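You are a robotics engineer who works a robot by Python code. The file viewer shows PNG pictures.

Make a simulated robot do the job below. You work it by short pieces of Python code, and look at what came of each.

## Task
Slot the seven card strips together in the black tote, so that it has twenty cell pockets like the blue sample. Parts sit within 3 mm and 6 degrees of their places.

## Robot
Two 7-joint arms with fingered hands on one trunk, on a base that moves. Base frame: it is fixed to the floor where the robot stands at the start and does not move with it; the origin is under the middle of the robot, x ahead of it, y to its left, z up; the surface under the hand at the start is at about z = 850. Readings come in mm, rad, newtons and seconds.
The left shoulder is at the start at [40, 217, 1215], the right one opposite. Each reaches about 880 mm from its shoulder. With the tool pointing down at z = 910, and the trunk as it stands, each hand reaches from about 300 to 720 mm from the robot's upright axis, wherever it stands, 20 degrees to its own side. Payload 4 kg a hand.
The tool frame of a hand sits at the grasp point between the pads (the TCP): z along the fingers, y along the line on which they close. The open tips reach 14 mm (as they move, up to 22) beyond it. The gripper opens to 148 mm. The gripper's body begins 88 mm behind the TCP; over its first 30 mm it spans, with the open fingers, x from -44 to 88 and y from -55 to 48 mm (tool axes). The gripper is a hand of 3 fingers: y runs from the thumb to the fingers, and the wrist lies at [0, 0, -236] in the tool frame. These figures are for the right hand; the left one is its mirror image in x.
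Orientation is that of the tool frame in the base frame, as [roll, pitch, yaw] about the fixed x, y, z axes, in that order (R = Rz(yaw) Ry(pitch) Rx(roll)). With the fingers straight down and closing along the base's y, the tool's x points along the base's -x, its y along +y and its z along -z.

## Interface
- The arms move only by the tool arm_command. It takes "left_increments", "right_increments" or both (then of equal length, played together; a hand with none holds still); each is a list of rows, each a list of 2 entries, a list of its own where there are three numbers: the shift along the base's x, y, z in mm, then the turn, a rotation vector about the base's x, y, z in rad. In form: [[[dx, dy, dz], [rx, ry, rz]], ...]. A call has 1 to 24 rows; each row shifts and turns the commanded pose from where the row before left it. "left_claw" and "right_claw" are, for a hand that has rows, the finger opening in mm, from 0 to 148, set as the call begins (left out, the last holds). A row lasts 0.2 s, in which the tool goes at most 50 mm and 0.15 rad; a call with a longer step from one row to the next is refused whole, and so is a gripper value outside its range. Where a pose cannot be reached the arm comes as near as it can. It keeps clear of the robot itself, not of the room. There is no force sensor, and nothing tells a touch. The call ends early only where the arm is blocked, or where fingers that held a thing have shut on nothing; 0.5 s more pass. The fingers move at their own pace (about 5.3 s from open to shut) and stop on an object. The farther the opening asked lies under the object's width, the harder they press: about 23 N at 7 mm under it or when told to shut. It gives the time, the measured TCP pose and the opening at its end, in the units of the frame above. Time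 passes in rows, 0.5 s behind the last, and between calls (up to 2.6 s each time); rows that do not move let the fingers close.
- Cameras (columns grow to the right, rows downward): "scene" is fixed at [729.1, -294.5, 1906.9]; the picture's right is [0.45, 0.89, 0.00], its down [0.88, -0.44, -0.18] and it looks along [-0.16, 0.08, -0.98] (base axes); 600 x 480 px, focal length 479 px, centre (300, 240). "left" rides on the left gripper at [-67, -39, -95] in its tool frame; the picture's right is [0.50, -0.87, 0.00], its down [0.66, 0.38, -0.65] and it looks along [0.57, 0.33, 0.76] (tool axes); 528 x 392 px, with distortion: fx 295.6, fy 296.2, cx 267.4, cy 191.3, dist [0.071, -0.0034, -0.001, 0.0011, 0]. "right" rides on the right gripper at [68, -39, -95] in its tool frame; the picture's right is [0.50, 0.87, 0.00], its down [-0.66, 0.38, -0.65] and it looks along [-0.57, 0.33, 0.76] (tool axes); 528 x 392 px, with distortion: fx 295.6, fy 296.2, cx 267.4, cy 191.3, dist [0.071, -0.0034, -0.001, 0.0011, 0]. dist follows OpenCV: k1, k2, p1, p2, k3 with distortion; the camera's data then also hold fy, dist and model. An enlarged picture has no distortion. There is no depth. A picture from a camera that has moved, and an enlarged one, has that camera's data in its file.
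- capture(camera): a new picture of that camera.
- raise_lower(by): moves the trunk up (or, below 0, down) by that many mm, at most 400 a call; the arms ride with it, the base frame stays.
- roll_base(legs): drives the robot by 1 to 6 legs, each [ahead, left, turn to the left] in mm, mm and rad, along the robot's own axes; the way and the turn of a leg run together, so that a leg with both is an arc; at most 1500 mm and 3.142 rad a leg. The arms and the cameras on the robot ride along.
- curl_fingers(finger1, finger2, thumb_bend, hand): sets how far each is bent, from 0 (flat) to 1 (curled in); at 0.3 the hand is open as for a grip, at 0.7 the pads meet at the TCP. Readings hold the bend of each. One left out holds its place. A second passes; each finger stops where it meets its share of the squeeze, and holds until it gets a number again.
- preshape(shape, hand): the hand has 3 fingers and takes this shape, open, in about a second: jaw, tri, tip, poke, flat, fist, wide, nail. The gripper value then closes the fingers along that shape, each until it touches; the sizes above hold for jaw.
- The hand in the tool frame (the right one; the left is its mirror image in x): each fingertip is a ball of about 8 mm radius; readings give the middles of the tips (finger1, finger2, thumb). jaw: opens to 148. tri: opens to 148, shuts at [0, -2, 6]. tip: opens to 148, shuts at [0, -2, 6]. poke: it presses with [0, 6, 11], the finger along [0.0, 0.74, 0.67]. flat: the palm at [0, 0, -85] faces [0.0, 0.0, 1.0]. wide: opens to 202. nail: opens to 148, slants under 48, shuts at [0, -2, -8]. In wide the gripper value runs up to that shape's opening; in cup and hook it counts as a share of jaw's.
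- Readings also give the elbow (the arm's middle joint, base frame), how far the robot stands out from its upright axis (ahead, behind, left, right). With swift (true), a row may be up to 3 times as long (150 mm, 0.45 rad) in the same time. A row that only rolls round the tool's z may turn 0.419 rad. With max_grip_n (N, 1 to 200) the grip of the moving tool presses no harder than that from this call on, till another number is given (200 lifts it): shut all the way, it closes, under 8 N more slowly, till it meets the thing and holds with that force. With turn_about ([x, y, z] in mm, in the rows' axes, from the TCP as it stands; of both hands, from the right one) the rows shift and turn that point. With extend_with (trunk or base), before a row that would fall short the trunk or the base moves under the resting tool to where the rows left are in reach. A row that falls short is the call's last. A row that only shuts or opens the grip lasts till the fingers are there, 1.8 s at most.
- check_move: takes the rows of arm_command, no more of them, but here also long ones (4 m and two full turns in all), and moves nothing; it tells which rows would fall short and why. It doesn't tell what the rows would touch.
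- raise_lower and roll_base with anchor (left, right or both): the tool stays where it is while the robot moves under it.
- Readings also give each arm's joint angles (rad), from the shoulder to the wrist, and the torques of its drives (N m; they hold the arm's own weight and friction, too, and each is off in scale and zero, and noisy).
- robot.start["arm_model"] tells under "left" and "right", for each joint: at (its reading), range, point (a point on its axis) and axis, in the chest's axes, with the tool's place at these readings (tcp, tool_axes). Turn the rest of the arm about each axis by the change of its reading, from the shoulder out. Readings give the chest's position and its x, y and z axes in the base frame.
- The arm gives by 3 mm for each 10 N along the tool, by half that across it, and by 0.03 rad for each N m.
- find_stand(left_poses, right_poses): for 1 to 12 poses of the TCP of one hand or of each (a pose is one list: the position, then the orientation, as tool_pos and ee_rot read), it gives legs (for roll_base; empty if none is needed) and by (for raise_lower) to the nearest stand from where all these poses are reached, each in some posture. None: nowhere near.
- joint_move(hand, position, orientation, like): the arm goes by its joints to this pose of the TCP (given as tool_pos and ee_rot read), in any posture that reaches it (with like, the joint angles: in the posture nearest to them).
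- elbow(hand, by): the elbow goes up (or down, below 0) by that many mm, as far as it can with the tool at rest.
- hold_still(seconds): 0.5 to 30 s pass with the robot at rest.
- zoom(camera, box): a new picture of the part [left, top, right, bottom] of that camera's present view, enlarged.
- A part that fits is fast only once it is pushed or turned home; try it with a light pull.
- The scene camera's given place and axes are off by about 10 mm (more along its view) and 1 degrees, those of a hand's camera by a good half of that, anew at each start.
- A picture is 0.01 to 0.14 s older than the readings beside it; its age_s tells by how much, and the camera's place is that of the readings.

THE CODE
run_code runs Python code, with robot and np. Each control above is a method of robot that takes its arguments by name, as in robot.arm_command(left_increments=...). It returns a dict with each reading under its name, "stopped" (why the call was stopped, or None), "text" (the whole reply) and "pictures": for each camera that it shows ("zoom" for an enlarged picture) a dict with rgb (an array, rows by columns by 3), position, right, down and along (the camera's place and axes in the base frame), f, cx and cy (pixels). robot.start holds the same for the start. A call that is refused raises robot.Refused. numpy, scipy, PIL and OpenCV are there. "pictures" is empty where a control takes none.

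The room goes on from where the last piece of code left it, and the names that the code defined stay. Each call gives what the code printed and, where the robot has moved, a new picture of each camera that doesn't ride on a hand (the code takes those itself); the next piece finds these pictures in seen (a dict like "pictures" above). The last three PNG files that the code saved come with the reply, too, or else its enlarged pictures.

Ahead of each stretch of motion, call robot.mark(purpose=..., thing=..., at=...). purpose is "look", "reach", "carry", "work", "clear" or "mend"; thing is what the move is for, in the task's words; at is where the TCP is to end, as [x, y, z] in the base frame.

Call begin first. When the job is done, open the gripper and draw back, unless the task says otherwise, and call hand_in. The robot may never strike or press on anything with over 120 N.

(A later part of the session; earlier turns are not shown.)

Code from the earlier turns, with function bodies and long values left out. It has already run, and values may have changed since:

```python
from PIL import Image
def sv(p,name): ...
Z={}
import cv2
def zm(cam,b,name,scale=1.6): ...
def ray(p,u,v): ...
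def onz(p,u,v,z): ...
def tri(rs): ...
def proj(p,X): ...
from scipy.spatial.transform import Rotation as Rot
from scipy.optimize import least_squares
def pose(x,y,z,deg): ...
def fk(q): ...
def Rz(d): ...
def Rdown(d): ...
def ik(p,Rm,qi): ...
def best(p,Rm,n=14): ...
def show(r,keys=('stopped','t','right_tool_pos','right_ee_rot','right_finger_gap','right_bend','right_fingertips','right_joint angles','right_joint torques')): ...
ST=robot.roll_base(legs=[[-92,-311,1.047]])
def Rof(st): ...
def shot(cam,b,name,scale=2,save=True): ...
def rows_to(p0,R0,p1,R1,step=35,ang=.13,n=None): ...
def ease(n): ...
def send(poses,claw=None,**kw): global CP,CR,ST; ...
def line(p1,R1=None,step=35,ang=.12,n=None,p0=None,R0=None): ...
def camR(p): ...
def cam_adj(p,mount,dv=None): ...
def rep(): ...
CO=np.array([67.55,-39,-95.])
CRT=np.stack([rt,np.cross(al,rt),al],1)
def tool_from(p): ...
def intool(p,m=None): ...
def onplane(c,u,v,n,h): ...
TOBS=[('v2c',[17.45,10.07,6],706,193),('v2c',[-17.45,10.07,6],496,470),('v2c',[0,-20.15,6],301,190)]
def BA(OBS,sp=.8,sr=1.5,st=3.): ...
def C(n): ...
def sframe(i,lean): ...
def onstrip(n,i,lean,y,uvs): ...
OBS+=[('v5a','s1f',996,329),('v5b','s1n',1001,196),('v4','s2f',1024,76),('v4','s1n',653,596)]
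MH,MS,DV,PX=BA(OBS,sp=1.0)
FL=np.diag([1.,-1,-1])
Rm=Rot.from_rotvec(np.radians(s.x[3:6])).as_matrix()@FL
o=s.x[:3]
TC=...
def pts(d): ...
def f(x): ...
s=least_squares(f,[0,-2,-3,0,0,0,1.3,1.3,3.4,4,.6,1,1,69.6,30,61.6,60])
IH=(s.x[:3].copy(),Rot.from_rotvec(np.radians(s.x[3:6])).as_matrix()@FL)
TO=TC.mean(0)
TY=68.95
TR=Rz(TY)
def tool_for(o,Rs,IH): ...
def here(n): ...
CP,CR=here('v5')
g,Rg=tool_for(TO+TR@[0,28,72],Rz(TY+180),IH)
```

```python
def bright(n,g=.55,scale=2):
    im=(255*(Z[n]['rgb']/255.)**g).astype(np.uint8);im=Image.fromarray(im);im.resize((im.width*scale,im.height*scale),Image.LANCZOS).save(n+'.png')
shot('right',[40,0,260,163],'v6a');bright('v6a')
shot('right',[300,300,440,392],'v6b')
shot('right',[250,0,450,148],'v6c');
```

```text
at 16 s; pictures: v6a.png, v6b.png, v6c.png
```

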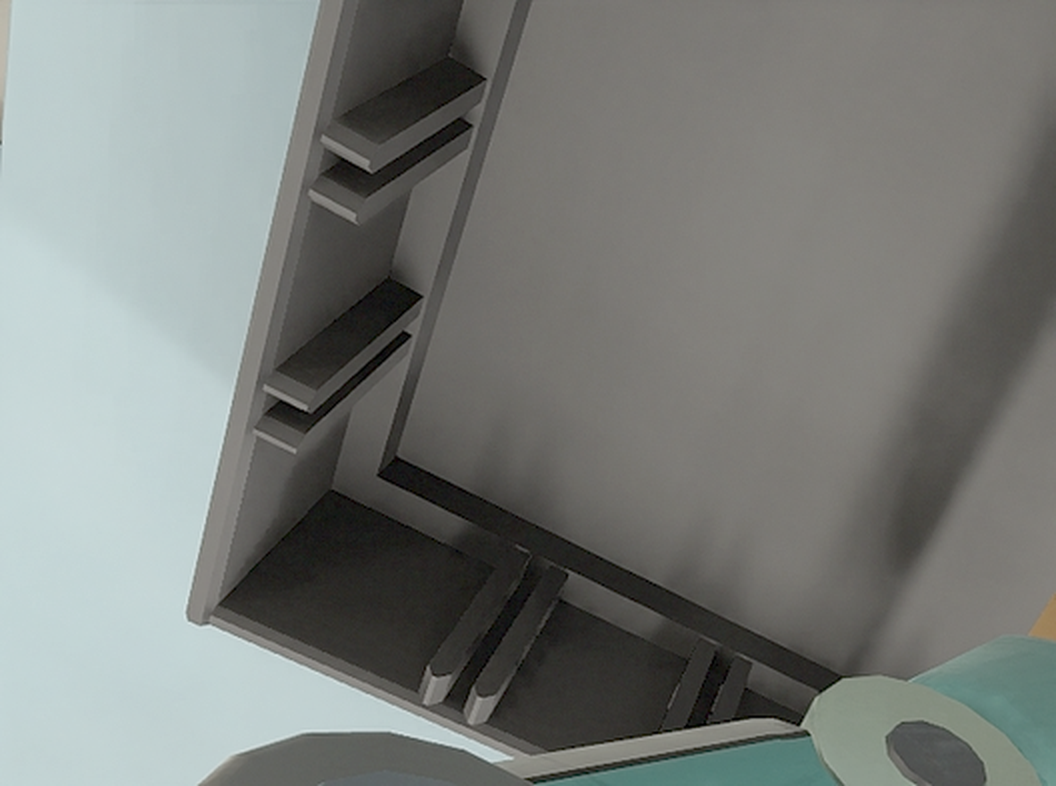

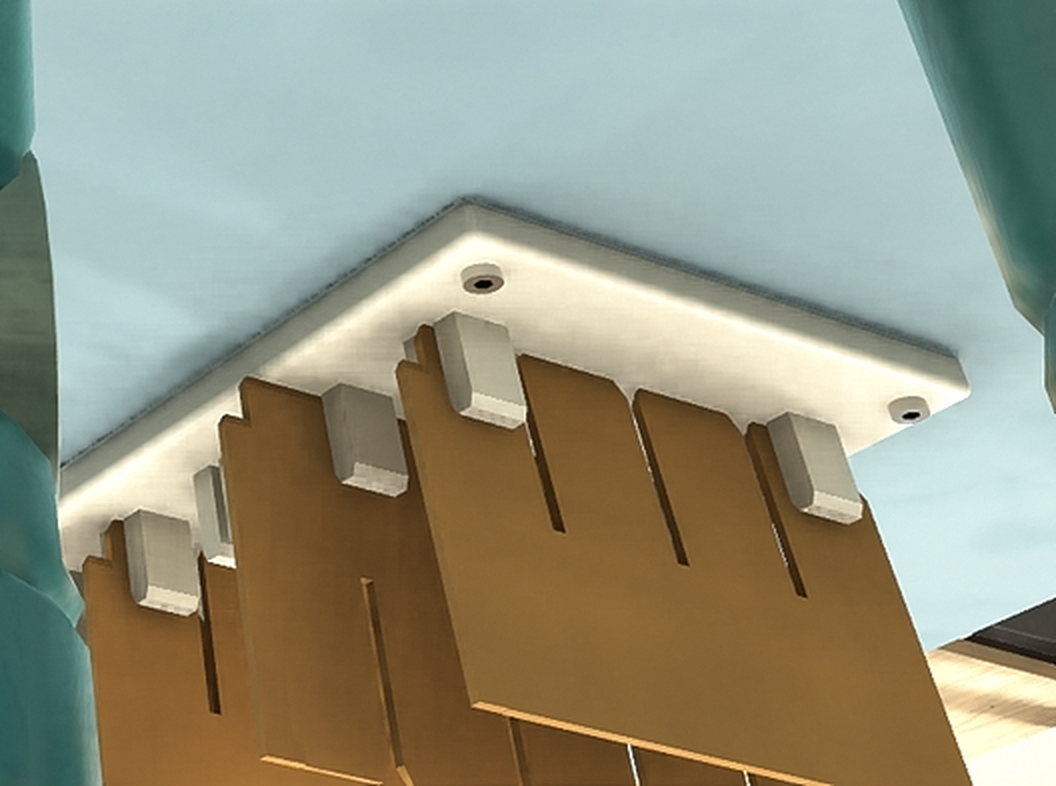

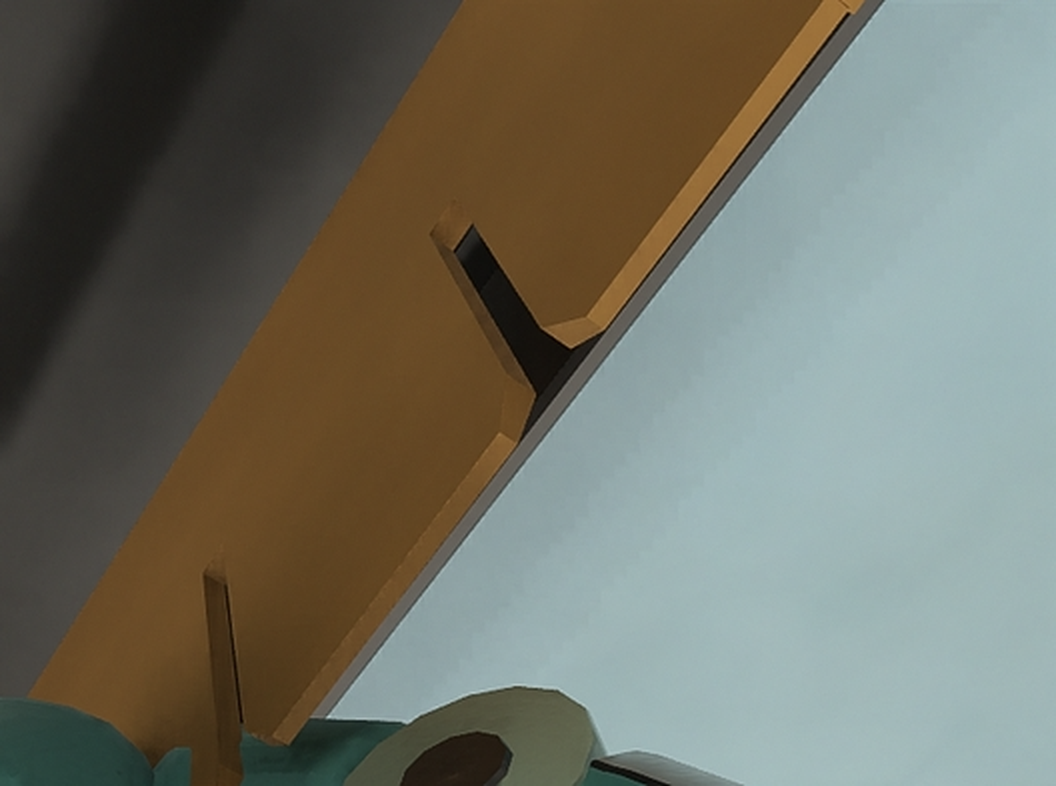

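```python
OBS+=[('v6b','screwB',483,284),('v6b','screwA',911,414),('v6b','s1f',472,706),('v6b','s2f',262,759)]
# tote dims: A,B outer; a,b inner; P; rp; rl; zr; zl; lw; zf; zb
def tote_obs(d):
    A,B,tw,P,rp,rl,zr,zl,lw,zf,zb=d;a=A-tw;b=B-tw
    o=[('toteA',(-A,B,0),125,203,2),('toteA',(A,B,0),985,104,2),('toteA',(A,-B,0),1052,827,2),('toteA',(-A,-B,0),174,932,2),('toteA',(A,B,zb),1008,85,1),
    ('r_tote',(A,B,0),708,531,2),('r_tote',(A,-B,0),461,724,2),('r_tote',(A,B,zb),773,411,1),('v6a',(A,-B,0),188,621,4),
    ('toteA',(-a+rl,P+rp,zr),179,369,1),('toteA',(-a+rl,P-rp,zr),181,403,1),('toteA',(-a+rl,rp,zr),191,542,1),('toteA',(-a+rl,-rp,zr),193,577,1),('toteA',(-a+rl,-P+rp,zr),203,716,1),('toteA',(-a+rl,-P-rp,zr),205,751,1),
    ('toteA',(a-rl,P+rp,zr),956,277,1),('toteA',(a-rl,P-rp,zr),959,313,1),('toteA',(a-rl,rp,zr),972,450,1),('toteA',(a-rl,-rp,zr),975,485,1),('toteA',(a-rl,-P+rp,zr),988,623,1),('toteA',(a-rl,-P-rp,zr),991,659,1),
    ('toteA',(-1.5*P-rp,b-rl,zr),292,228,1),('toteA',(-1.5*P+rp,b-rl,zr),326,224,1),('toteA',(1.5*P-rp,b-rl,zr),788,170,1),('toteA',(1.5*P+rp,b-rl,zr),822,166,1),
    ('toteA',(-1.5*P-rp,-b+rl,zr),339,867,1),('toteA',(-1.5*P+rp,-b+rl,zr),373,863,1),('toteA',(1.5*P-rp,-b+rl,zr),845,807,1),('toteA',(1.5*P+rp,-b+rl,zr),879,803,1),
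    ('toteA',(-a+lw,-b+lw,zl),265,835,1),('toteA',(-a+lw,-b+lw,zf),273,828,1),('toteA',(-a,-b,zl),238,870,1),
    ('v6a',(P/2-rp,-b,zr),322,140,1),('v6a',(P/2-rp,-b+rl,zr),369,168,1),('v6a',(P/2+rp,-b,zr),310,192,1),('v6a',(P/2+rp,-b+rl,zr),357,219,1),
    ('v6a',(1.5*P-rp,-b,zr),264,388,1),('v6a',(1.5*P-rp,-b+rl,zr),308,410,1),('v6a',(1.5*P+rp,-b,zr),255,428,1),('v6a',(1.5*P+rp,-b+rl,zr),296,448,1),
    ('v6a',(a-rl,-P-rp,zr),435,675,1),('v6a',(a,-P-rp,zr),425,702,1),('v6a',(a-rl,-P+rp,zr),483,697,1),('v6a',(a,-P+rp,zr),471,722,1),
    ('v6a',(a-lw,-b+lw,zl),378,475,1),('v6a',(a-lw,-b+lw,zf),396,456,1),('v6a',(a,-b,zl),331,490,1)]
    return o
def tote_lines(d):
    A,B=d[:2];return [('v6c',(-A,B,-.5),(A,B,-.5),886,0,3),('v6c',(-A,B,-.5),(A,B,-.5),327,718,3),('v6a',(-A,-B,0),(A,-B,0),319,0,3)]
def strip_obs(d):
    a0,a,b,dd,h,T2,T,L,sd,e,H,P=d
    o=[(n,(p_[0]+(P-28)/28*[x for x in(-42,-14,14,42,0) if abs(p_[0]-x)<5 or x==0][0],p_[1],p_[2]),u,v,1) for n,p_,u,v in pts(d[:11]) if (u,v)!=(853,14)]
    return o
def ldist(c,A_,B_,u,v):
    a,b=proj(c,A_),proj(c,B_);t=(b-a)/np.linalg.norm(b-a);w=np.array([u/2,v/2])-a;return t[0]*w[1]-t[1]*w[0]
def RV(x): return Rot.from_rotvec(np.radians(x)).as_matrix()
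OB=[o for o in OBS if 'tote' not in o[1]];keys=sorted({o[1] for o in OB});ts=sorted({Z[o[0]]['st']['t'] for o in OB if Z[o[0]]['cam']=='right'})
blocks=dict(mh=MH,ms=MS,dv=np.zeros(6*len(ts)),X=np.ravel([PX[k] for k in keys]),tp=np.r_[TO,0,0,TY],td=[73,59,2.4,28,2.8,5,-1,-33,6,-40,-43],sp=s.x[:6],sd=np.r_[s.x[6:],28])
def pack(bl):
    idx={};i=0
    for k,v in bl.items(): idx[k]=slice(i,i+len(v));i+=len(v)
    return np.concatenate([np.array(v,float) for v in bl.values()]),idx
x0,ix=pack(blocks)
def f(x,out=False):
    mh,ms,dv,X,tp,td,sp,sd=[x[ix[k]] for k in blocks];dv=dv.reshape(-1,6);X=X.reshape(-1,3)
    cs={n:(cam_adj(Z[n],mh,dv[ts.index(Z[n]['st']['t'])]) if Z[n]['cam']=='right' else cam_adj(Z[n],ms)) for n in {o[0] for o in OB}|{'toteA','r_tote','v6a','v6c','s6'}}
    r1=np.ravel([(proj(cs[n],X[keys.index(k)])-[u/2,v/2])/.5 for n,k,u,v in OB])
    r2=np.ravel([(proj(intool(Z[n],mh),P_)-[u/2,v/2])/5 for n,P_,u,v in TOBS])
    Rt_=RV([tp[3],tp[4],0])@Rz(tp[5])
    r3=np.r_[np.ravel([(proj(cs[n],tp[:3]+Rt_@P_)-[u/2,v/2])/(.6*w) for n,P_,u,v,w in tote_obs(td)]),[ldist(cs[n],tp[:3]+Rt_@A_,tp[:3]+Rt_@B_,u,v)/(.6*w) for n,A_,B_,u,v,w in tote_lines(td)]]
    Rs=RV(sp[3:])@FL;ct={n:intool(Z[n],mh) for n in('v5a','v5b')}
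    T,L,H=sd[6],sd[7],sd[10]
    r4=np.r_[np.ravel([(proj(ct[n],sp[:3]+Rs@P_)-[u/2,v/2])/.6 for n,P_,u,v,w in strip_obs(sd)]),[ldist(ct['v5a'],sp[:3]+Rs@[-20,T,-H],sp[:3]+Rs@[50,T,-H],u,v)/.5 for u,v in[(463,0),(30,692)]]]
    a,B=tool_from(Z['v6a']);d=dv[-1];oc=np.array(Z['v6a']['position']);Q=Rot.from_rotvec(d[3:]/1000).as_matrix();a=oc+Q@(a-oc)+d[:3];B=Q@B
    so,sR=a+B@sp[:3],B@Rs
    r5=np.ravel([(proj(cs['s6'],so+sR@P_)-[u/2,v/2])/.7 for P_,u,v in [((-L,T,0),932,356),((-L,-T,0),930,343),((-L,-T,-51),963,303),((-63,-T,-59),932,302),((-sd[9],T,0),879,362)]])
    if out: return so,sR,tp[:3],Rt_,[r1,r2,r3,r4,r5]
    return np.r_[r1,r2,r3,r4,r5,mh[:3]/5,mh[3:]/8,ms[:3]/10,ms[3:]/15,dv[:,:3].ravel()/1.,dv[:,3:].ravel()/1.5,tp[3:5]/.1,(td[3]-sd[11])/.02,(H-60)/.3]
sol=least_squares(f,x0);Cov=np.linalg.inv(sol.jac.T@sol.jac);sdv=np.sqrt(np.diag(Cov))
for k in blocks:
    if k!='X':print(k,sol.x[ix[k]],'\n   +-',sdv[ix[k]][:12])
so,sR,TO,TR,rs=f(sol.x,True);print([np.sqrt(np.mean(r**2)).round(2) for r in rs],rs[2],rs[4])
print('strip in tote',TR.T@(so-TO),np.degrees(Rot.from_matrix(TR.T@sR@Rz(180)).as_rotvec()))
```

```text
mh [-3.97  4.49 12.08 10.09 -1.58 -0.4 ] 
   +- [0.53 0.6  1.25 1.24 2.19 2.16]
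ms [-0.41  7.42  8.45  0.6  -2.15 14.02] 
   +- [2.14 1.73 2.45 1.67 2.08 2.62]
dv [-0.11 -0.26 -1.   -0.33  0.52 -0.57  0.55 -0.23 -1.13 -0.11  0.21 -1.3  -0.17 -0.34 -1.48 -1.06 -0.22 -0.6  -0.24 -0.34  2.42 -0.62  0.66 -0.52 -0.29  0.31
  0.95 -0.06  0.41 -0.07  0.55  0.15  1.29  0.69 -0.42  1.51 -0.34  0.74 -0.95  0.22 -1.17  1.6 ] 
   +- [0.74 0.71 0.6  1.27 1.28 0.91 0.69 0.67 0.53 1.28 1.29 0.9 ]
tp [ 782.4  -507.23  896.44   -0.06    0.01   68.99] 
   +- [0.98 1.07 1.3  0.08 0.09 0.16]
td [ 72.72  58.66   2.77  28.     2.77   4.48  -0.03 -34.65   5.14 -41.29 -42.64] 
   +- [0.18 0.15 0.12 0.07 0.03 0.07 0.44 0.55 0.11 0.64 0.61]
sp [ 0.36 -2.09 -4.56 -0.75 -0.35  0.55] 
   +- [0.56 0.45 1.18 0.11 0.1  0.16]
sd [ 1.29  1.38  3.41  3.01  0.53  0.8   0.99 69.49 31.46 61.43 60.25 28.02] 
   +- [0.04 0.04 0.02 0.06 0.02 0.03 0.04 0.18 0.18 0.17 0.27 0.07]
[np.float64(0.66), np.float64(0.66), np.float64(0.74), np.float64(1.19), np.float64(0.97)] [-0.27  0.09 -0.89 -0.53 -0.36  0.68 -0.04  0.49 -1.16 -0.35 -0.57 -0.24  0.08 -0.11  0.67  0.2  -0.75 -0.92  0.11 -0.21  0.42 -0.1   0.1  -0.14  0.42 -0.56
  0.19  0.61  0.53  0.49 -0.09  0.37  0.03 -1.33 -0.11 -0.28  0.04 -0.85  0.    0.57  0.18 -0.54  0.74  0.04 -0.24  0.16  1.23 -0.12  0.17  0.02  0.41 -0.02
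 -0.05 -0.01  0.45 -0.23 -0.1  -0.2  -0.31  0.2   0.12 -0.41 -0.94  0.21  0.39 -0.99  0.57 -2.6   0.04  0.22 -0.5  -1.45  0.6  -0.48 -0.12 -1.1  -0.32  2.46
  0.85  2.84  0.17  0.79  0.58  0.8  -2.41 -0.78 -0.76  0.46  0.1   0.72  0.14  0.35 -0.09 -1.42 -0.21 -0.38  0.12] [-0.86 -0.39 -0.33 -0.47  0.14  1.36 -1.99  1.52  0.21 -0.2 ]
strip in tote [-0.98 26.7  71.89] [ 0.25 -0.1   0.22]
at 16 s; pictures: none, as the robot has not moved
```

```python
MH=sol.x[ix['mh']].copy();MS=sol.x[ix['ms']].copy();DV=dict(zip(ts,sol.x[ix['dv']].reshape(-1,6)));PX=dict(zip(keys,sol.x[ix['X']].reshape(-1,3)))
TD=sol.x[ix['td']].copy();sp=sol.x[ix['sp']];IH=(sp[:3].copy(),RV(sp[3:])@FL);TY=sol.x[ix['tp']][5];rep()
b_=TD[1]-TD[2]
for uv in [(369,143),(384,166),(486,80),(481,101),(473,125),(468,146),(307,388),(423,297),(418,316),(411,335)]:
    print(uv,TR.T@(onplane(C('v6a'),*uv,TR[:,1],TO@TR[:,1]-b_+TD[5])-TO))
from scipy.spatial import ConvexHull
from scipy.ndimage import map_coordinates,gaussian_filter,binary_dilation,binary_fill_holes,binary_opening
def hull(P): return np.unique(np.round(ConvexHull(np.array(P,float)).equations,5),axis=0)
def box(x0,x1,y0,y1,z0,z1): return hull([(x,y,z) for x in(x0,x1) for y in(y0,y1) for z in(z0,z1)])
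def chain(P,close=False): P=list(P)+([P[0]] if close else []);return [(P[i],P[i+1]) for i in range(len(P)-1)]
def tote_model(gw=1.45,go=4.1,zs=-3.):
    A,B,tw,P,rp,rl,zr,zl,lw,zf,zb=TD;a=A-tw;b=B-tw;E=[];Hs=[]
    for X,Y,z in [(A,B,0),(a-lw,b-lw,zl),(a-lw,b-lw,zf),(a,b,zl)]: E+=chain([(X,Y,z),(-X,Y,z),(-X,-Y,z),(X,-Y,z)],True)
    for s in(1,-1):
        Hs+=[box(s*a,s*A,-B,B,zb,-.1),box(-A,A,s*b,s*B,zb,-.1),box(s*(a-lw),s*a,-b,b,zb,zl),box(-a,a,s*(b-lw),s*b,zb,zl)]
        for s2 in(1,-1): E+=[((s*a,s2*b,zl),(s*a,s2*b,-3))]
        for ax,w,cs in[(0,a,(-P,0,P)),(1,b,(-1.5*P,-.5*P,.5*P,1.5*P))]:
            mk=lambda d,c,z:(s*d,c,z) if ax==0 else (c,s*d,z)
            for c in cs:
                for k in(1,-1):
                    pr=[(c+k*gw,zl),(c+k*gw,zs),(c+k*rp,0),(c+k*go,zs),(c+k*go,zl)]
                    Hs.append(hull([mk(d,*q) for q in pr for d in(w,w-rl)]))
                    E+=[(mk(w-rl,*pr[0]),mk(w-rl,*pr[1])),(mk(w-rl,*pr[3]),mk(w-rl,*pr[4])),(mk(w,*pr[4]),mk(w-rl,*pr[4])),(mk(w,*pr[3]),mk(w,*pr[4]))]
    return dict(E=np.array(E,float),H=Hs)
def long_model():
    L=69.5;T=1.;h=.53;a=1.35;b=3.41;sd=31.4;H=60.2;e=61.45;E=[];Hs=[box(-63.3,63.3,-T,T,-H,-sd),box(-L,L,-T,T,-52.5,-sd)]
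    cs=[-42,-14,14,42]
    for s in(1,-1):
        E+=[((-62,s*T,-H),(62,s*T,-H))]
        for k in(1,-1): E+=chain([(k*e,s*T,0),(k*L,s*T,0),(k*L,s*T,-51)])+[((k*63.4,s*T,-53.2),(k*63.4,s*T,-58)),((k*63.4,s*T,-53.2),(k*68,s*T,-53.2)),((k*(42+b),s*h,0),(k*e,s*h,0))]
        for c in cs:
            E+=[((c-a,s*T,-sd),(c+a,s*T,-sd))]
            for k in(1,-1): E+=[((c+k*a,s*T,-sd),(c+k*a,s*T,-5)),((c+k*a,s*.8,-3),(c+k*b,s*h,0))]
        for c in cs[:3]: E+=[((c+b,s*h,0),(c+28-b,s*h,0))]
        E+=[((s*L,T,0),(s*L,-T,0))]
        Hs.append(box(s*e,s*L,-T,T,-sd,0))
        Hs.append(hull([(s*x,k*y,z) for x,y,z in[(42+a,T,-sd),(42+a,T,-5),(42+a,.8,-3),(42+b,h,0),(e,h,0),(e,T,-5),(e,T,-sd)] for k in(1,-1)]))
    for c in(-28,0,28): Hs.append(hull([(c+s*x,k*y,z) for x,y,z in[(14-a,T,-sd),(14-a,T,-5),(14-a,.8,-3),(14-b,h,0)] for k in(1,-1) for s in(1,-1)]))
    return dict(E=np.array(E,float),H=Hs)
def short_model():
    L=55.5;T=1.;h=.53;a=1.35;b=3.41;sd=29.2;H=60.2;E=[];Hs=[box(-L,L,-T,T,-sd,0)]
    for s in(1,-1):
        E+=chain([(-L,s*T,-51),(-L,s*T,0),(L,s*T,0),(L,s*T,-51)])+[((s*L,T,0),(s*L,-T,0))]
        for k in(1,-1): E+=[((k*49.4,s*T,-53.2),(k*49.4,s*.8,-58)),((k*49.4,s*T,-53.2),(k*54,s*T,-53.2)),((k*(28+b),s*h,-H),(k*48,s*h,-H)),((k*b,s*h,-H),(k*(28-b),s*h,-H))]
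        for c in(-28,0,28):
            E+=[((c-a,s*T,-sd),(c+a,s*T,-sd))]
            for k in(1,-1): E+=[((c+k*a,s*T,-sd),(c+k*a,s*T,-H+5))]
        Hs+=[box(s*(28+a),s*L,-T,T,-52.5,-sd)]
        for x0,x1 in[(a,28-a),(28+a,49.4)]: Hs.append(hull([(s*x,k*y,z) for x,y,z in[(x0,T,-sd),(x0,T,-H+5),(x0+2,h,-H),(x1,T,-sd),(x1,T,-H+5),(x1-2,h,-H)] for k in(1,-1)]))
    return dict(E=np.array(E,float),H=Hs)
MOD=dict(tote=tote_model(),long=long_model(),short=short_model())
def samples(m,ds=1.2):
    P=[];Tn=[]
    for a,b in m['E']:
        l=np.linalg.norm(b-a);n=max(1,int(round((l-.8)/(ds if l<12 else 2*ds))));s_=(.4+(np.arange(n)+.5)/n*(l-.8))/l
        P.append(a+np.outer(s_,b-a));Tn.append(np.tile((b-a)/l,(n,1)))
    m['P']=np.vstack(P);m['T']=np.vstack(Tn)
for m in MOD.values(): samples(m)
def occluded(Pw,o,objs):
    occ=np.zeros(len(Pw),bool)
    for m,(t,Rm) in objs:
        p=(Pw-t)@Rm;d=(o-t)@Rm-p
        for Hh in MOD[m]['H']:
            num=-(p@Hh[:,:3].T+Hh[:,3]+.04);den=d@Hh[:,:3].T;den[np.abs(den)<1e-9]=1e-9;tt_=num/den
            occ|=np.maximum(np.where(den<0,tt_,-1).max(1),0)<np.minimum(np.where(den>0,tt_,2).min(1),1)
    return occ
FM=np.zeros((786,1056),np.uint8)
for pl in([(0,600),(135,385),(140,340),(180,305),(250,298),(310,314),(410,292),(440,276),(500,260),(545,272),(560,280),(572,280),(572,310),(545,350),(510,378),(470,420),(420,432),(310,475),(298,500),(298,560),(245,786),(0,786)],[(596,282),(620,268),(690,255),(735,280),(830,315),(900,310),(965,345),(980,400),(1056,440),(1056,786),(503,786),(503,620),(514,440),(514,400),(536,394),(594,318)]): cv2.fillPoly(FM,[np.array(pl,np.int32)],1)
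FM=binary_dilation(FM,iterations=4);FULL={k:Z['v6'][k] for k in('f','cx','cy')}
def masked(n,uv):
    p=Z[n];h,w=p['rgb'].shape[:2];bad=(uv[:,0]<4)|(uv[:,1]<4)|(uv[:,0]>w-5)|(uv[:,1]>h-5)
    if p['cam']=='right':
        q=2*((uv-[p['cx'],p['cy']])/p['f']*FULL['f']+[FULL['cx'],FULL['cy']]);M=FM
    else:
        if 'mask' not in p:
            im=gaussian_filter(p['rgb'].astype(float),(1,1,0));g=(im[...,1]>im[...,0]+3)&(im[...,1]>im[...,2]+13)
            g=binary_opening(g,iterations=1);M=np.zeros(g.shape,np.uint8)
            g=cv2.morphologyEx(g.astype(np.uint8),cv2.MORPH_CLOSE,cv2.getStructuringElement(cv2.MORPH_ELLIPSE,(61,61)))
            p['mask']=binary_dilation(g,iterations=5)
        q=uv;M=p['mask']
    q=np.clip(np.nan_to_num(q),0,[M.shape[1]-1,M.shape[0]-1]).astype(int);return bad|M[q[:,1],q[:,0]]
def find_edges(n,uv,nr,rad):
    p=Z[n]
    if 'g' not in p: p['g']=gaussian_filter(255*(p['rgb']/255.)**.6,(.7,.7,0))
    s_=np.arange(-rad-1,rad+1.01,.5);tg=np.stack([nr[:,1],-nr[:,0]],1)
    q=uv[:,None,None]+s_[None,:,None,None]*nr[:,None,None]+np.array([-2,-1,0,1,2])[None,None,:,None]*tg[:,None,None]-.5
    pr=np.stack([map_coordinates(p['g'][...,c],[q[...,1],q[...,0]],order=1,mode='nearest').mean(2) for c in range(3)],-1)
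    g=np.linalg.norm(pr[:,2:]-pr[:,:-2],axis=2);s2=s_[1:-1];pk=np.zeros_like(g,bool);pk[:,1:-1]=(g[:,1:-1]>=g[:,2:])&(g[:,1:-1]>g[:,:-2])
    sc=np.where(pk&(g>4),np.minimum(g,25)**.7*np.exp(-(s2/rad)**2*1.5),0);j=sc.argmax(1);i=np.arange(len(j));ok=sc[i,j]>0;j=np.clip(j,1,len(s2)-2)
    den=g[i,j-1]-2*g[i,j]+g[i,j+1];off=s2[j]+.25*(g[i,j-1]-g[i,j+1])/np.where(np.abs(den)<1e-6,1,den)
    return uv+off[:,None]*nr,ok
def efit(names,build,sig,rads=(10,6,4,2.5,2),x=None,draw=()):
    x=np.zeros(len(sig)) if x is None else x
    for rad in rads:
        cams,objs=build(x);data=[]
        for n in names:
            c=cams[n]
            for j,(m,(t,Rm)) in enumerate(objs):
                Pw=MOD[m]['P']@Rm.T+t;uv=proj(c,Pw);tg=proj(c,Pw+.1*MOD[m]['T']@Rm.T)-uv;tg/=np.linalg.norm(tg,axis=1)[:,None]+1e-12;nr=np.stack([-tg[:,1],tg[:,0]],1)
                k=np.where(~masked(n,uv)&((Pw-c['position'])@c['along']>20))[0]
                if len(k): k=k[~occluded(Pw[k],c['position'],objs)]
                if not len(k): continue
                q,ok=find_edges(n,uv[k],nr[k],rad);data.append((n,j,MOD[m]['P'][k[ok]],q[ok],nr[k[ok]],len(k)))
        def f(x,split=False):
            cams,objs=build(x);r=[((proj(cams[n],P@objs[j][1][1].T+objs[j][1][0])-q)*nr).sum(1) for n,j,P,q,nr,_ in data]
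            if split: return r
            r=np.concatenate(r);k=max(.5,rad/4);return np.r_[np.sign(r)*k*np.sqrt(np.log1p((r/k)**2))/.8,x/sig]
        s=least_squares(f,x,max_nfev=25);x=s.x
    print('  fit',[(n,j,f'{int((np.abs(r)<1).sum())}/{k}',round(float(np.median(np.abs(r))),2)) for (n,j,_,_,_,k),r in zip(data,f(x,True)) if len(r)])
    cams,objs=build(x)
    for n in draw:
        im=cv2.resize((255*(Z[n]['rgb']/255.)**.7).astype(np.uint8),None,fx=2,fy=2,interpolation=cv2.INTER_CUBIC)
        for m,(t,Rm) in objs:
            Pw=MOD[m]['P']@Rm.T+t;uv=proj(cams[n],Pw);k=~masked(n,uv)&~occluded(Pw,cams[n]['position'],objs)
            for u in uv[k]: cv2.circle(im,tuple(((2*u-.5)*8).astype(int).tolist()),9,(255,0,0) if m=='tote' else (0,60,255),-1,cv2.LINE_AA,3)
        Image.fromarray(im).save('o_'+n+'.png')
    return x,np.linalg.inv(s.jac.T@s.jac)
PLACED=[]   # (model,(t,R)) in the tote frame
def locate(names,kind,guess,ih=.3,tote=.3,rads=(10,6,4,2.5,2),draw=(),pl=.25):
    global TO,TR,IH,PLACED
    a0,B0=guess
    def build(x):
        a=a0+x[:3];B=RV(x[3:6])@B0;ih_=(IH[0]+x[6:9],RV(x[9:12])@IH[1]);to=TO+[x[12],x[13],0];tr=Rz(x[14])@TR
        objs=[('tote',(to,tr))]
        for i,(m,(t,Rm)) in enumerate(PLACED):
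            y=x[15+6*i:21+6*i];objs.append((m,(to+tr@(t+y[:3]),tr@RV(y[3:])@Rm)))
        if kind: objs.append((kind,(a+B@ih_[0],B@ih_[1])))
        Rc=B@CRT
        return {n:(cam_adj(Z[n],MS) if Z[n]['cam']=='scene' else cam_adj(dict(Z[n],position=a+B@CO,right=Rc[:,0],down=Rc[:,1],along=Rc[:,2]),MH)) for n in names},objs
    x,Cv=efit(names,build,np.r_[[2]*3,[.3]*3,[ih]*6,[tote]*3,[pl]*(6*len(PLACED))],rads,draw=draw)
    _,objs=build(x);TO,TR=objs[0][1];IH=(IH[0]+x[6:9],RV(x[9:12])@IH[1])
    PLACED=[(m,(TR.T@(t-TO),TR.T@Rm)) for m,(t,Rm) in objs[1:1+len(PLACED)]]
    print('  d tool',x[:6],'d inhand',x[6:12],'d tote',x[12:15])
    for m,(t,Rm) in objs[1:]:
        Q=TR.T@Rm;yaw=round(np.degrees(np.arctan2(Q[1,0],Q[0,0]))/90)*90
        print('  ',m,'top',TR.T@(t-TO),'low',TR.T@(t+Rm@[0,0,-55]-TO),'rot',np.degrees(Rot.from_matrix(Q@Rz(-yaw)).as_rotvec()))
    return a0+x[:3],RV(x[3:6])@B0
shot('right',[160,170,320,289],'v6d',save=False)
NOW=locate(['v6a','v6c','v6d','s6'],'long',here('v6a'),rads=(4,3,2,2),draw=['v6a','v6c','s6'])
```

```text
1 [ 540.31 -165.54  922.06] 110.59 -19.2 -0.12
2 [ 551.97 -132.06  921.97] 138.52 -19.32 0.13
3 [ 562.59 -101.97  922.03] 138.4 -19.27 -0.1
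4 [573.15 -71.65 922.08] 110.53 -19.34 -0.05
5 [582.45 -45.16 922.18] 110.32 -19.23 -0.13
6 [594.15 -11.65 922.06] 138.38 -19.31 -0.04
7 [603.47  14.91 922.17] 110.48 -19.31 -0.25
screwA [ 486.33 -166.01  862.11]
screwB [ 582.26 -199.48  862.15]
(369, 143) [  8.52 -51.4    1.82]
(384, 166) [ 12.54 -51.4   -4.6 ]
(486, 80) [  9.73 -51.4  -33.9 ]
(481, 101) [ 12.33 -51.4  -34.38]
(473, 125) [ 15.13 -51.4  -33.93]
(468, 146) [ 17.84 -51.4  -34.42]
(307, 388) [ 35.78 -51.4    1.98]
(423, 297) [ 37.65 -51.4  -33.9 ]
(418, 316) [ 40.43 -51.4  -34.15]
(411, 335) [ 42.9  -51.4  -33.43]
  fit [('v6a', 0, '397/434', 0.37), ('v6a', 1, '1/1', 0.08), ('v6c', 0, '33/33', 0.03), ('v6c', 1, '108/133', 0.13), ('v6d', 0, '2/10', 1.06), ('v6d', 1, '77/90', 0.33), ('s6', 0, '532/701', 0.41), ('s6', 1, '134/204', 0.26)]
  d tool [-0.03  0.22  0.03 -0.03  0.   -0.06] d inhand [ 0.11 -0.2  -0.21 -0.21  0.05 -0.17] d tote [0.03 0.08 0.  ]
   long top [-0.98 26.59 72.13] low [-0.97 27.02 17.13] rot [ 0.45 -0.01  0.32]
at 16 s; pictures: o_v6a.png, o_v6c.png, o_s6.png
```

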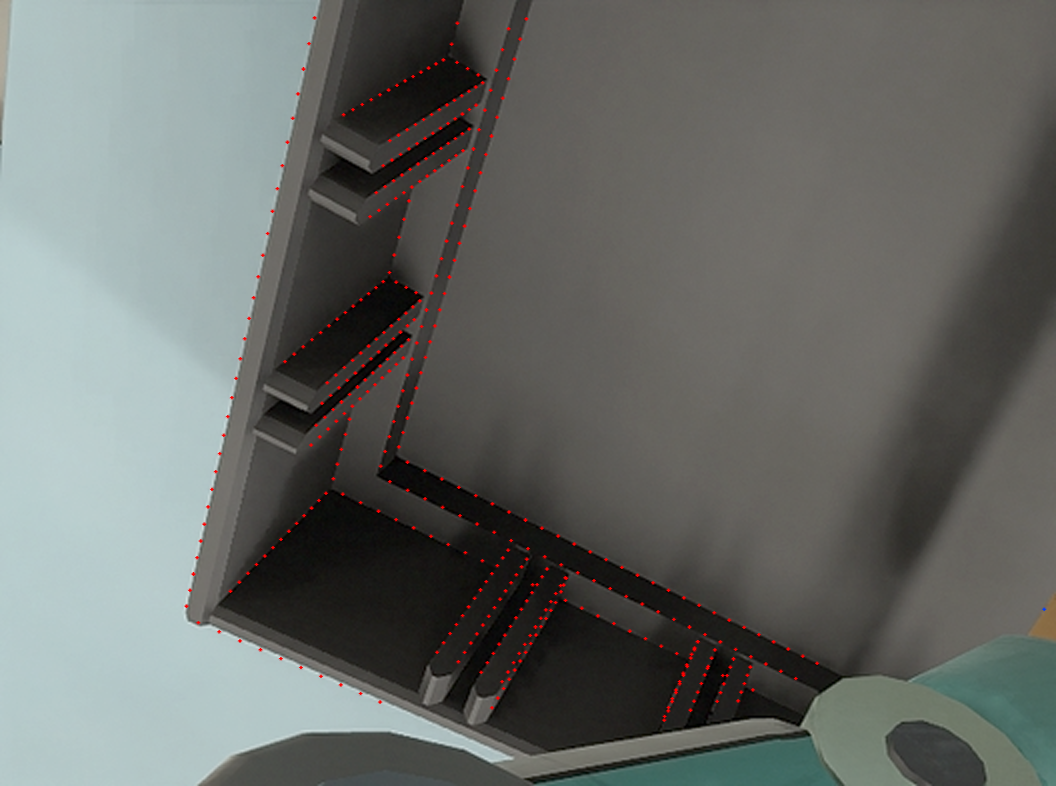

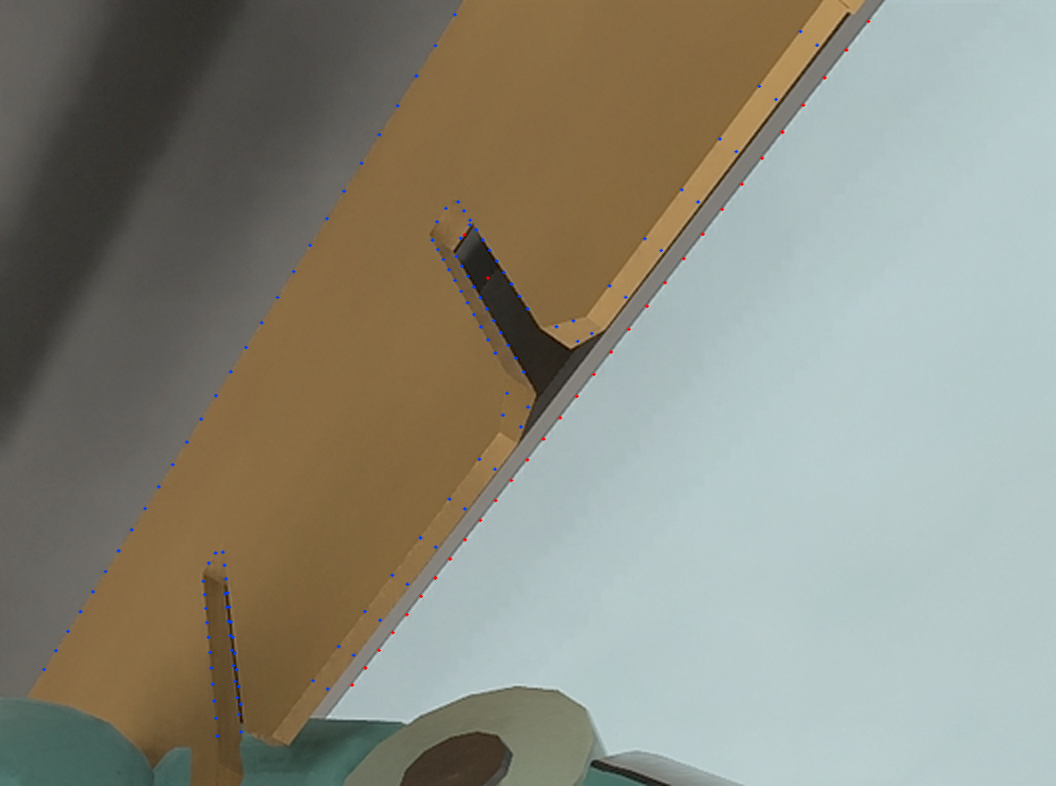

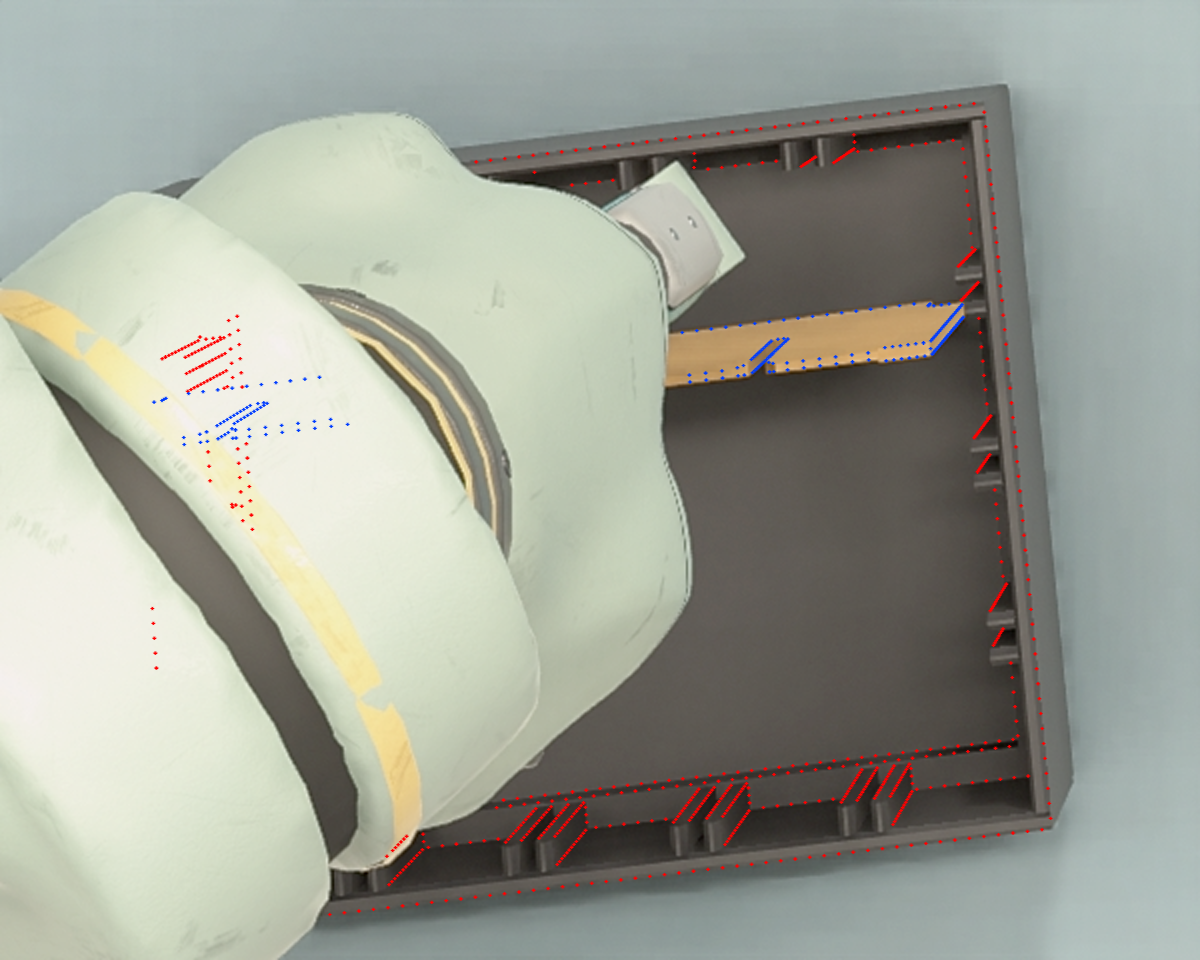

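```python
def scene_mask(p):
    im=gaussian_filter(p['rgb'].astype(float),(1,1,0));g=binary_opening((im[...,1]>im[...,0]+3)&(im[...,1]>im[...,2]+13),iterations=2)
    M=np.zeros(g.shape,np.uint8)
    if g.sum()>500: cv2.fillPoly(M,[cv2.convexHull(np.argwhere(g)[:,::-1].astype(np.int32))],1)
    p['mask']=binary_dilation(M,iterations=5)
NS=[0]
def look(kind,rads=(12,8,5,3,2,2),draw='as',guess=None,**kw):
    NS[0]+=1;t=f'k{NS[0]}'
    shot('right',[30,0,270,178],t+'a',save=False);shot('right',[250,0,470,163],t+'c',save=False);shot('right',[160,170,320,289],t+'d',save=False);scene_mask(shot('scene',[172,355,272,435],t+'s',save=False))
    a1,B1=tool_from(Z[t+'a']);a=(a1+np.array(ST['right_tool_pos'])+2*CP)/4 if guess is None else guess
    now=locate([t+k for k in 'acds'],kind,(a,B1),rads=rads,draw=[t+k for k in draw],**kw)
    print('  tool',now[0],'minus cmd',now[0]-CP,np.degrees(Rot.from_matrix(now[1]@CR.T).as_rotvec()));return now
def aim(x,y,z,yaw): return tool_for(TO+TR@[x,y,z],TR@Rz(yaw),IH)
CP,CR=NOW
g,Rg=aim(0,28,56.5,180)
robot.mark(purpose='carry',thing='first long card strip',at=aim(0,28,19,180)[0].round(1).tolist())
send(line(g,Rg,n=3))
NOW=look('long')
```

```text
stopped: None | t: 16.9 | tool_pos: [753.2, -495.3, 948.1] | ee_rot: [-3.126, -0.007, -1.936] | finger_gap: 2.1 | bend: [0.71, 0.71, 0.69] | fingertips: [[5.0, 3.7, 4.1], [-4.7, 4.3, 5.3], [0.4, -7.6, 5.1]] | joint angles: [0.445, 2.033, -1.187, 1.632, -1.398, 1.059, 0.654] | joint torques: [0.87, 13.03, 3.06, -2.25, -0.13, 0.06, 0.08]
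  cmd [ 754.39 -495.85  948.13] err [-1.19  0.55 -0.03] [-0.01  0.08 -0.3 ]
  fit [('k1a', 0, '347/379', 0.39), ('k1a', 1, '5/5', 0.07), ('k1c', 0, '38/40', 0.02), ('k1c', 1, '114/139', 0.19), ('k1d', 0, '2/7', 0.93), ('k1d', 1, '82/91', 0.46), ('k1s', 0, '469/572', 0.38), ('k1s', 1, '113/125', 0.24)]
  d tool [ 0.16 -0.36  0.04 -0.15  0.05  0.01] d inhand [-0.04  0.02 -0.18  0.06  0.18  0.  ] d tote [ 0.02 -0.05 -0.  ]
   long top [-0.13 27.87 56.34] low [-0.48 27.81  1.34] rot [-0.06  0.37 -0.26]
  tool [ 754.5  -496.13  947.78] minus cmd [ 0.11 -0.28 -0.35] [-0.18  0.07 -0.26]
at 17 s; pictures: scene, o_k1a.png, o_k1s.png
```

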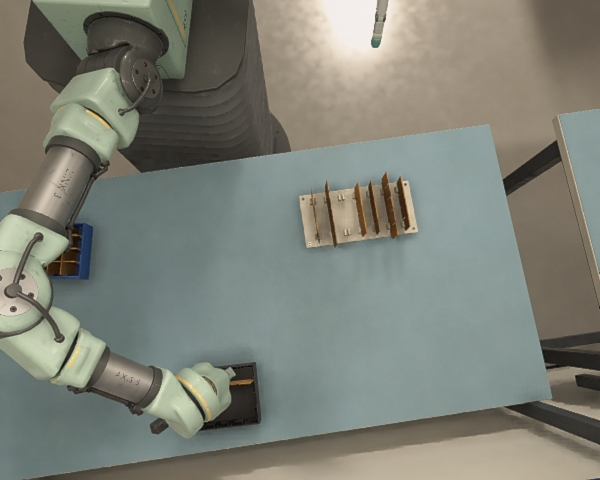

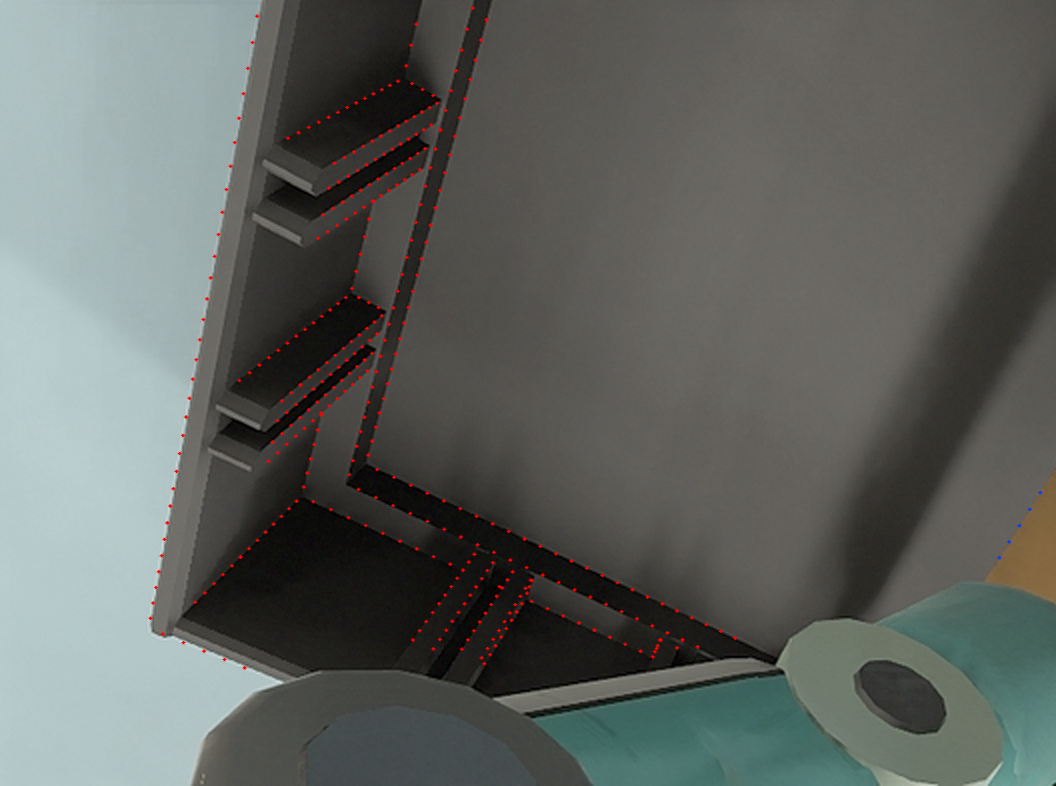

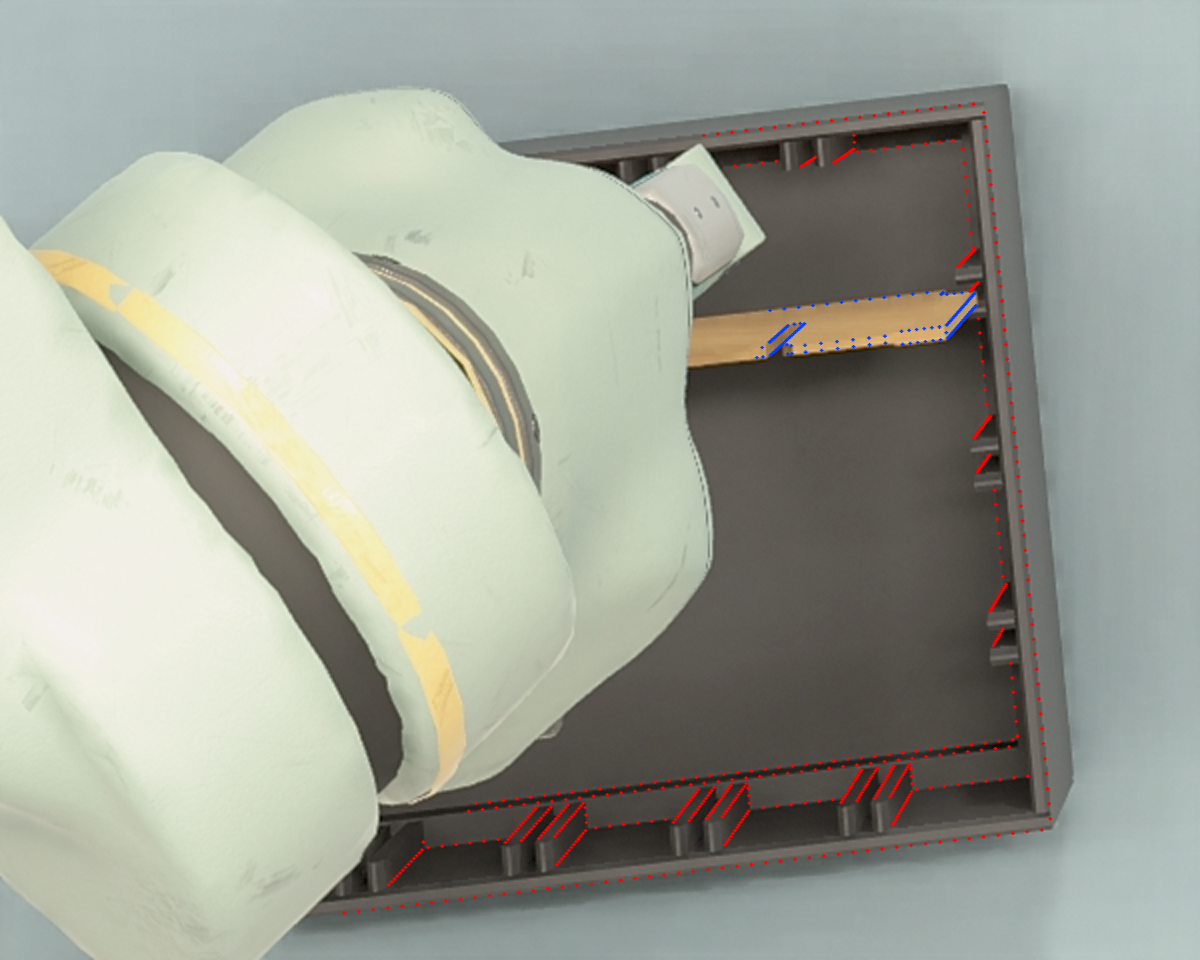

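```python
CP,CR=NOW
g,Rg=aim(0,28,44,180)
g1,_=aim(0,28,54,180)
send([(g1,Rg)]+line(g,Rg,n=3,p0=g1,R0=Rg))
NOW=look('long',draw='s')
```

```text
stopped: None | t: 18.2 | tool_pos: [753.0, -497.3, 934.4] | ee_rot: [-3.126, -0.003, -1.935] | finger_gap: 2.1 | bend: [0.71, 0.71, 0.69] | fingertips: [[5.0, 3.7, 4.1], [-4.7, 4.3, 5.3], [0.4, -7.6, 5.1]] | joint angles: [0.454, 2.014, -1.216, 1.628, -1.393, 1.023, 0.663] | joint torques: [1.49, 13.04, 3.22, -2.7, -0.11, 0.2, -0.05]
  cmd [ 754.42 -495.96  935.45] err [-1.42 -1.34 -1.05] [ 0.02  0.   -0.25]
  fit [('k2a', 0, '313/334', 0.38), ('k2a', 1, '5/5', 0.09), ('k2c', 0, '77/95', 0.34), ('k2c', 1, '118/141', 0.18), ('k2d', 0, '9/18', 0.29), ('k2d', 1, '82/92', 0.43), ('k2s', 0, '461/570', 0.38), ('k2s', 1, '113/124', 0.27)]
  d tool [ 0.23 -0.13  0.26 -0.1   0.04  0.04] d inhand [ 0.06 -0.03 -0.05 -0.09 -0.5  -0.19] d tote [ 0.   -0.04  0.01]
   long top [-0.95 27.59 43.76] low [ -0.48  27.65 -11.24] rot [ 0.06 -0.49 -0.06]
  tool [ 754.46 -496.95  935.16] minus cmd [ 0.04 -1.   -0.29] [-0.01 -0.02 -0.25]
at 18 s; pictures: scene, o_k2s.png
```

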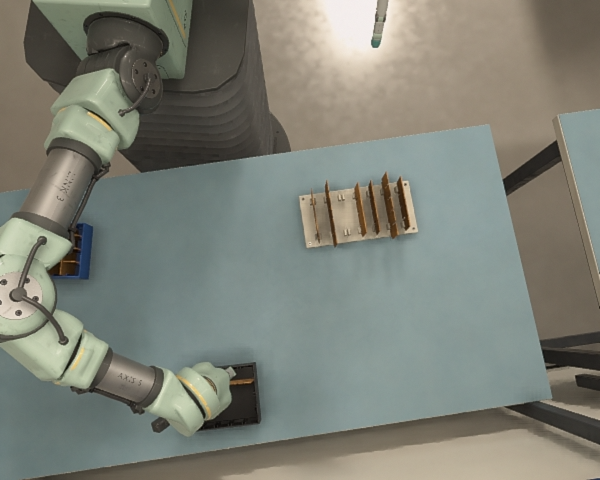

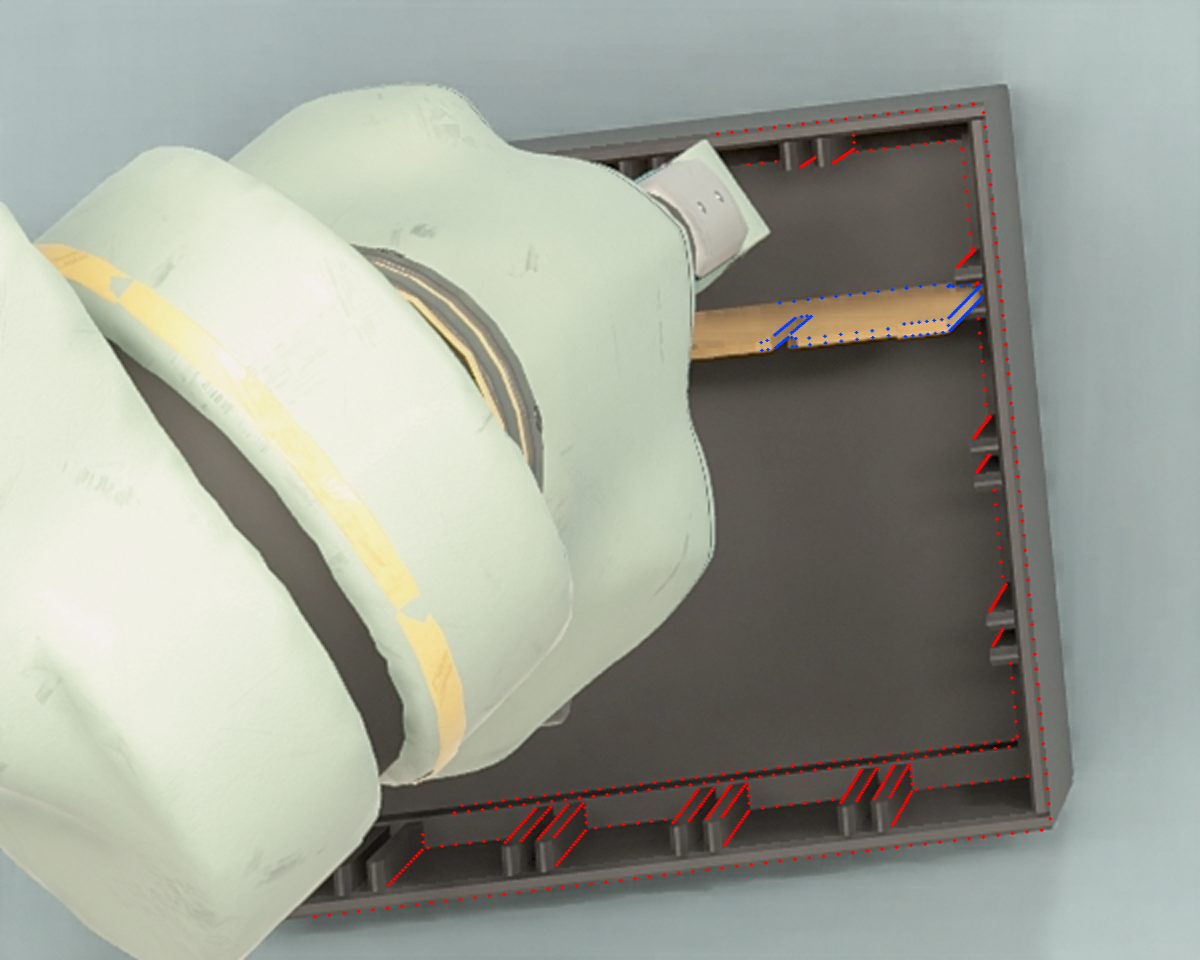

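```python
CP,CR=NOW
g,Rg=aim(0,28,18.4,180);g1,_=aim(0,28,39,180)
send([(g1,Rg)]+line(g,Rg,n=4,p0=g1,R0=Rg))
NOW=look('long',draw='sa')
```

```text
stopped: None | t: 19.7 | tool_pos: [752.6, -495.6, 912.2] | ee_rot: [-3.126, -0.007, -1.934] | finger_gap: 2.1 | bend: [0.71, 0.71, 0.69] | fingertips: [[5.0, 3.7, 4.1], [-4.7, 4.3, 5.3], [0.4, -7.6, 5.1]] | joint angles: [0.438, 1.969, -1.237, 1.613, -1.407, 0.979, 0.698] | joint torques: [1.19, 11.66, 1.93, -1.86, -0.05, 0.29, -0.08]
  cmd [ 754.4  -495.99  909.79] err [-1.8   0.39  2.41] [ 0.3  -0.01 -0.  ]
  fit [('k3a', 0, '235/246', 0.32), ('k3a', 1, '5/5', 0.14), ('k3c', 0, '105/162', 0.53), ('k3c', 1, '118/140', 0.16), ('k3d', 0, '42/54', 0.39), ('k3d', 1, '73/86', 0.54), ('k3s', 0, '471/569', 0.36), ('k3s', 1, '69/93', 0.21)]
  d tool [ 0.49  0.33  0.78 -0.15  0.01 -0.06] d inhand [-0.07  0.08 -0.14  0.11  0.14 -0.04] d tote [-0.01 -0.07 -0.01]
   long top [ 0.36 28.49 20.41] low [  0.22  28.44 -34.59] rot [-0.05  0.14 -0.06]
  tool [ 754.11 -495.64  911.66] minus cmd [-0.29  0.36  1.88] [ 0.01  0.05 -0.1 ]
at 20 s; pictures: scene, o_k3s.png, o_k3a.png
```

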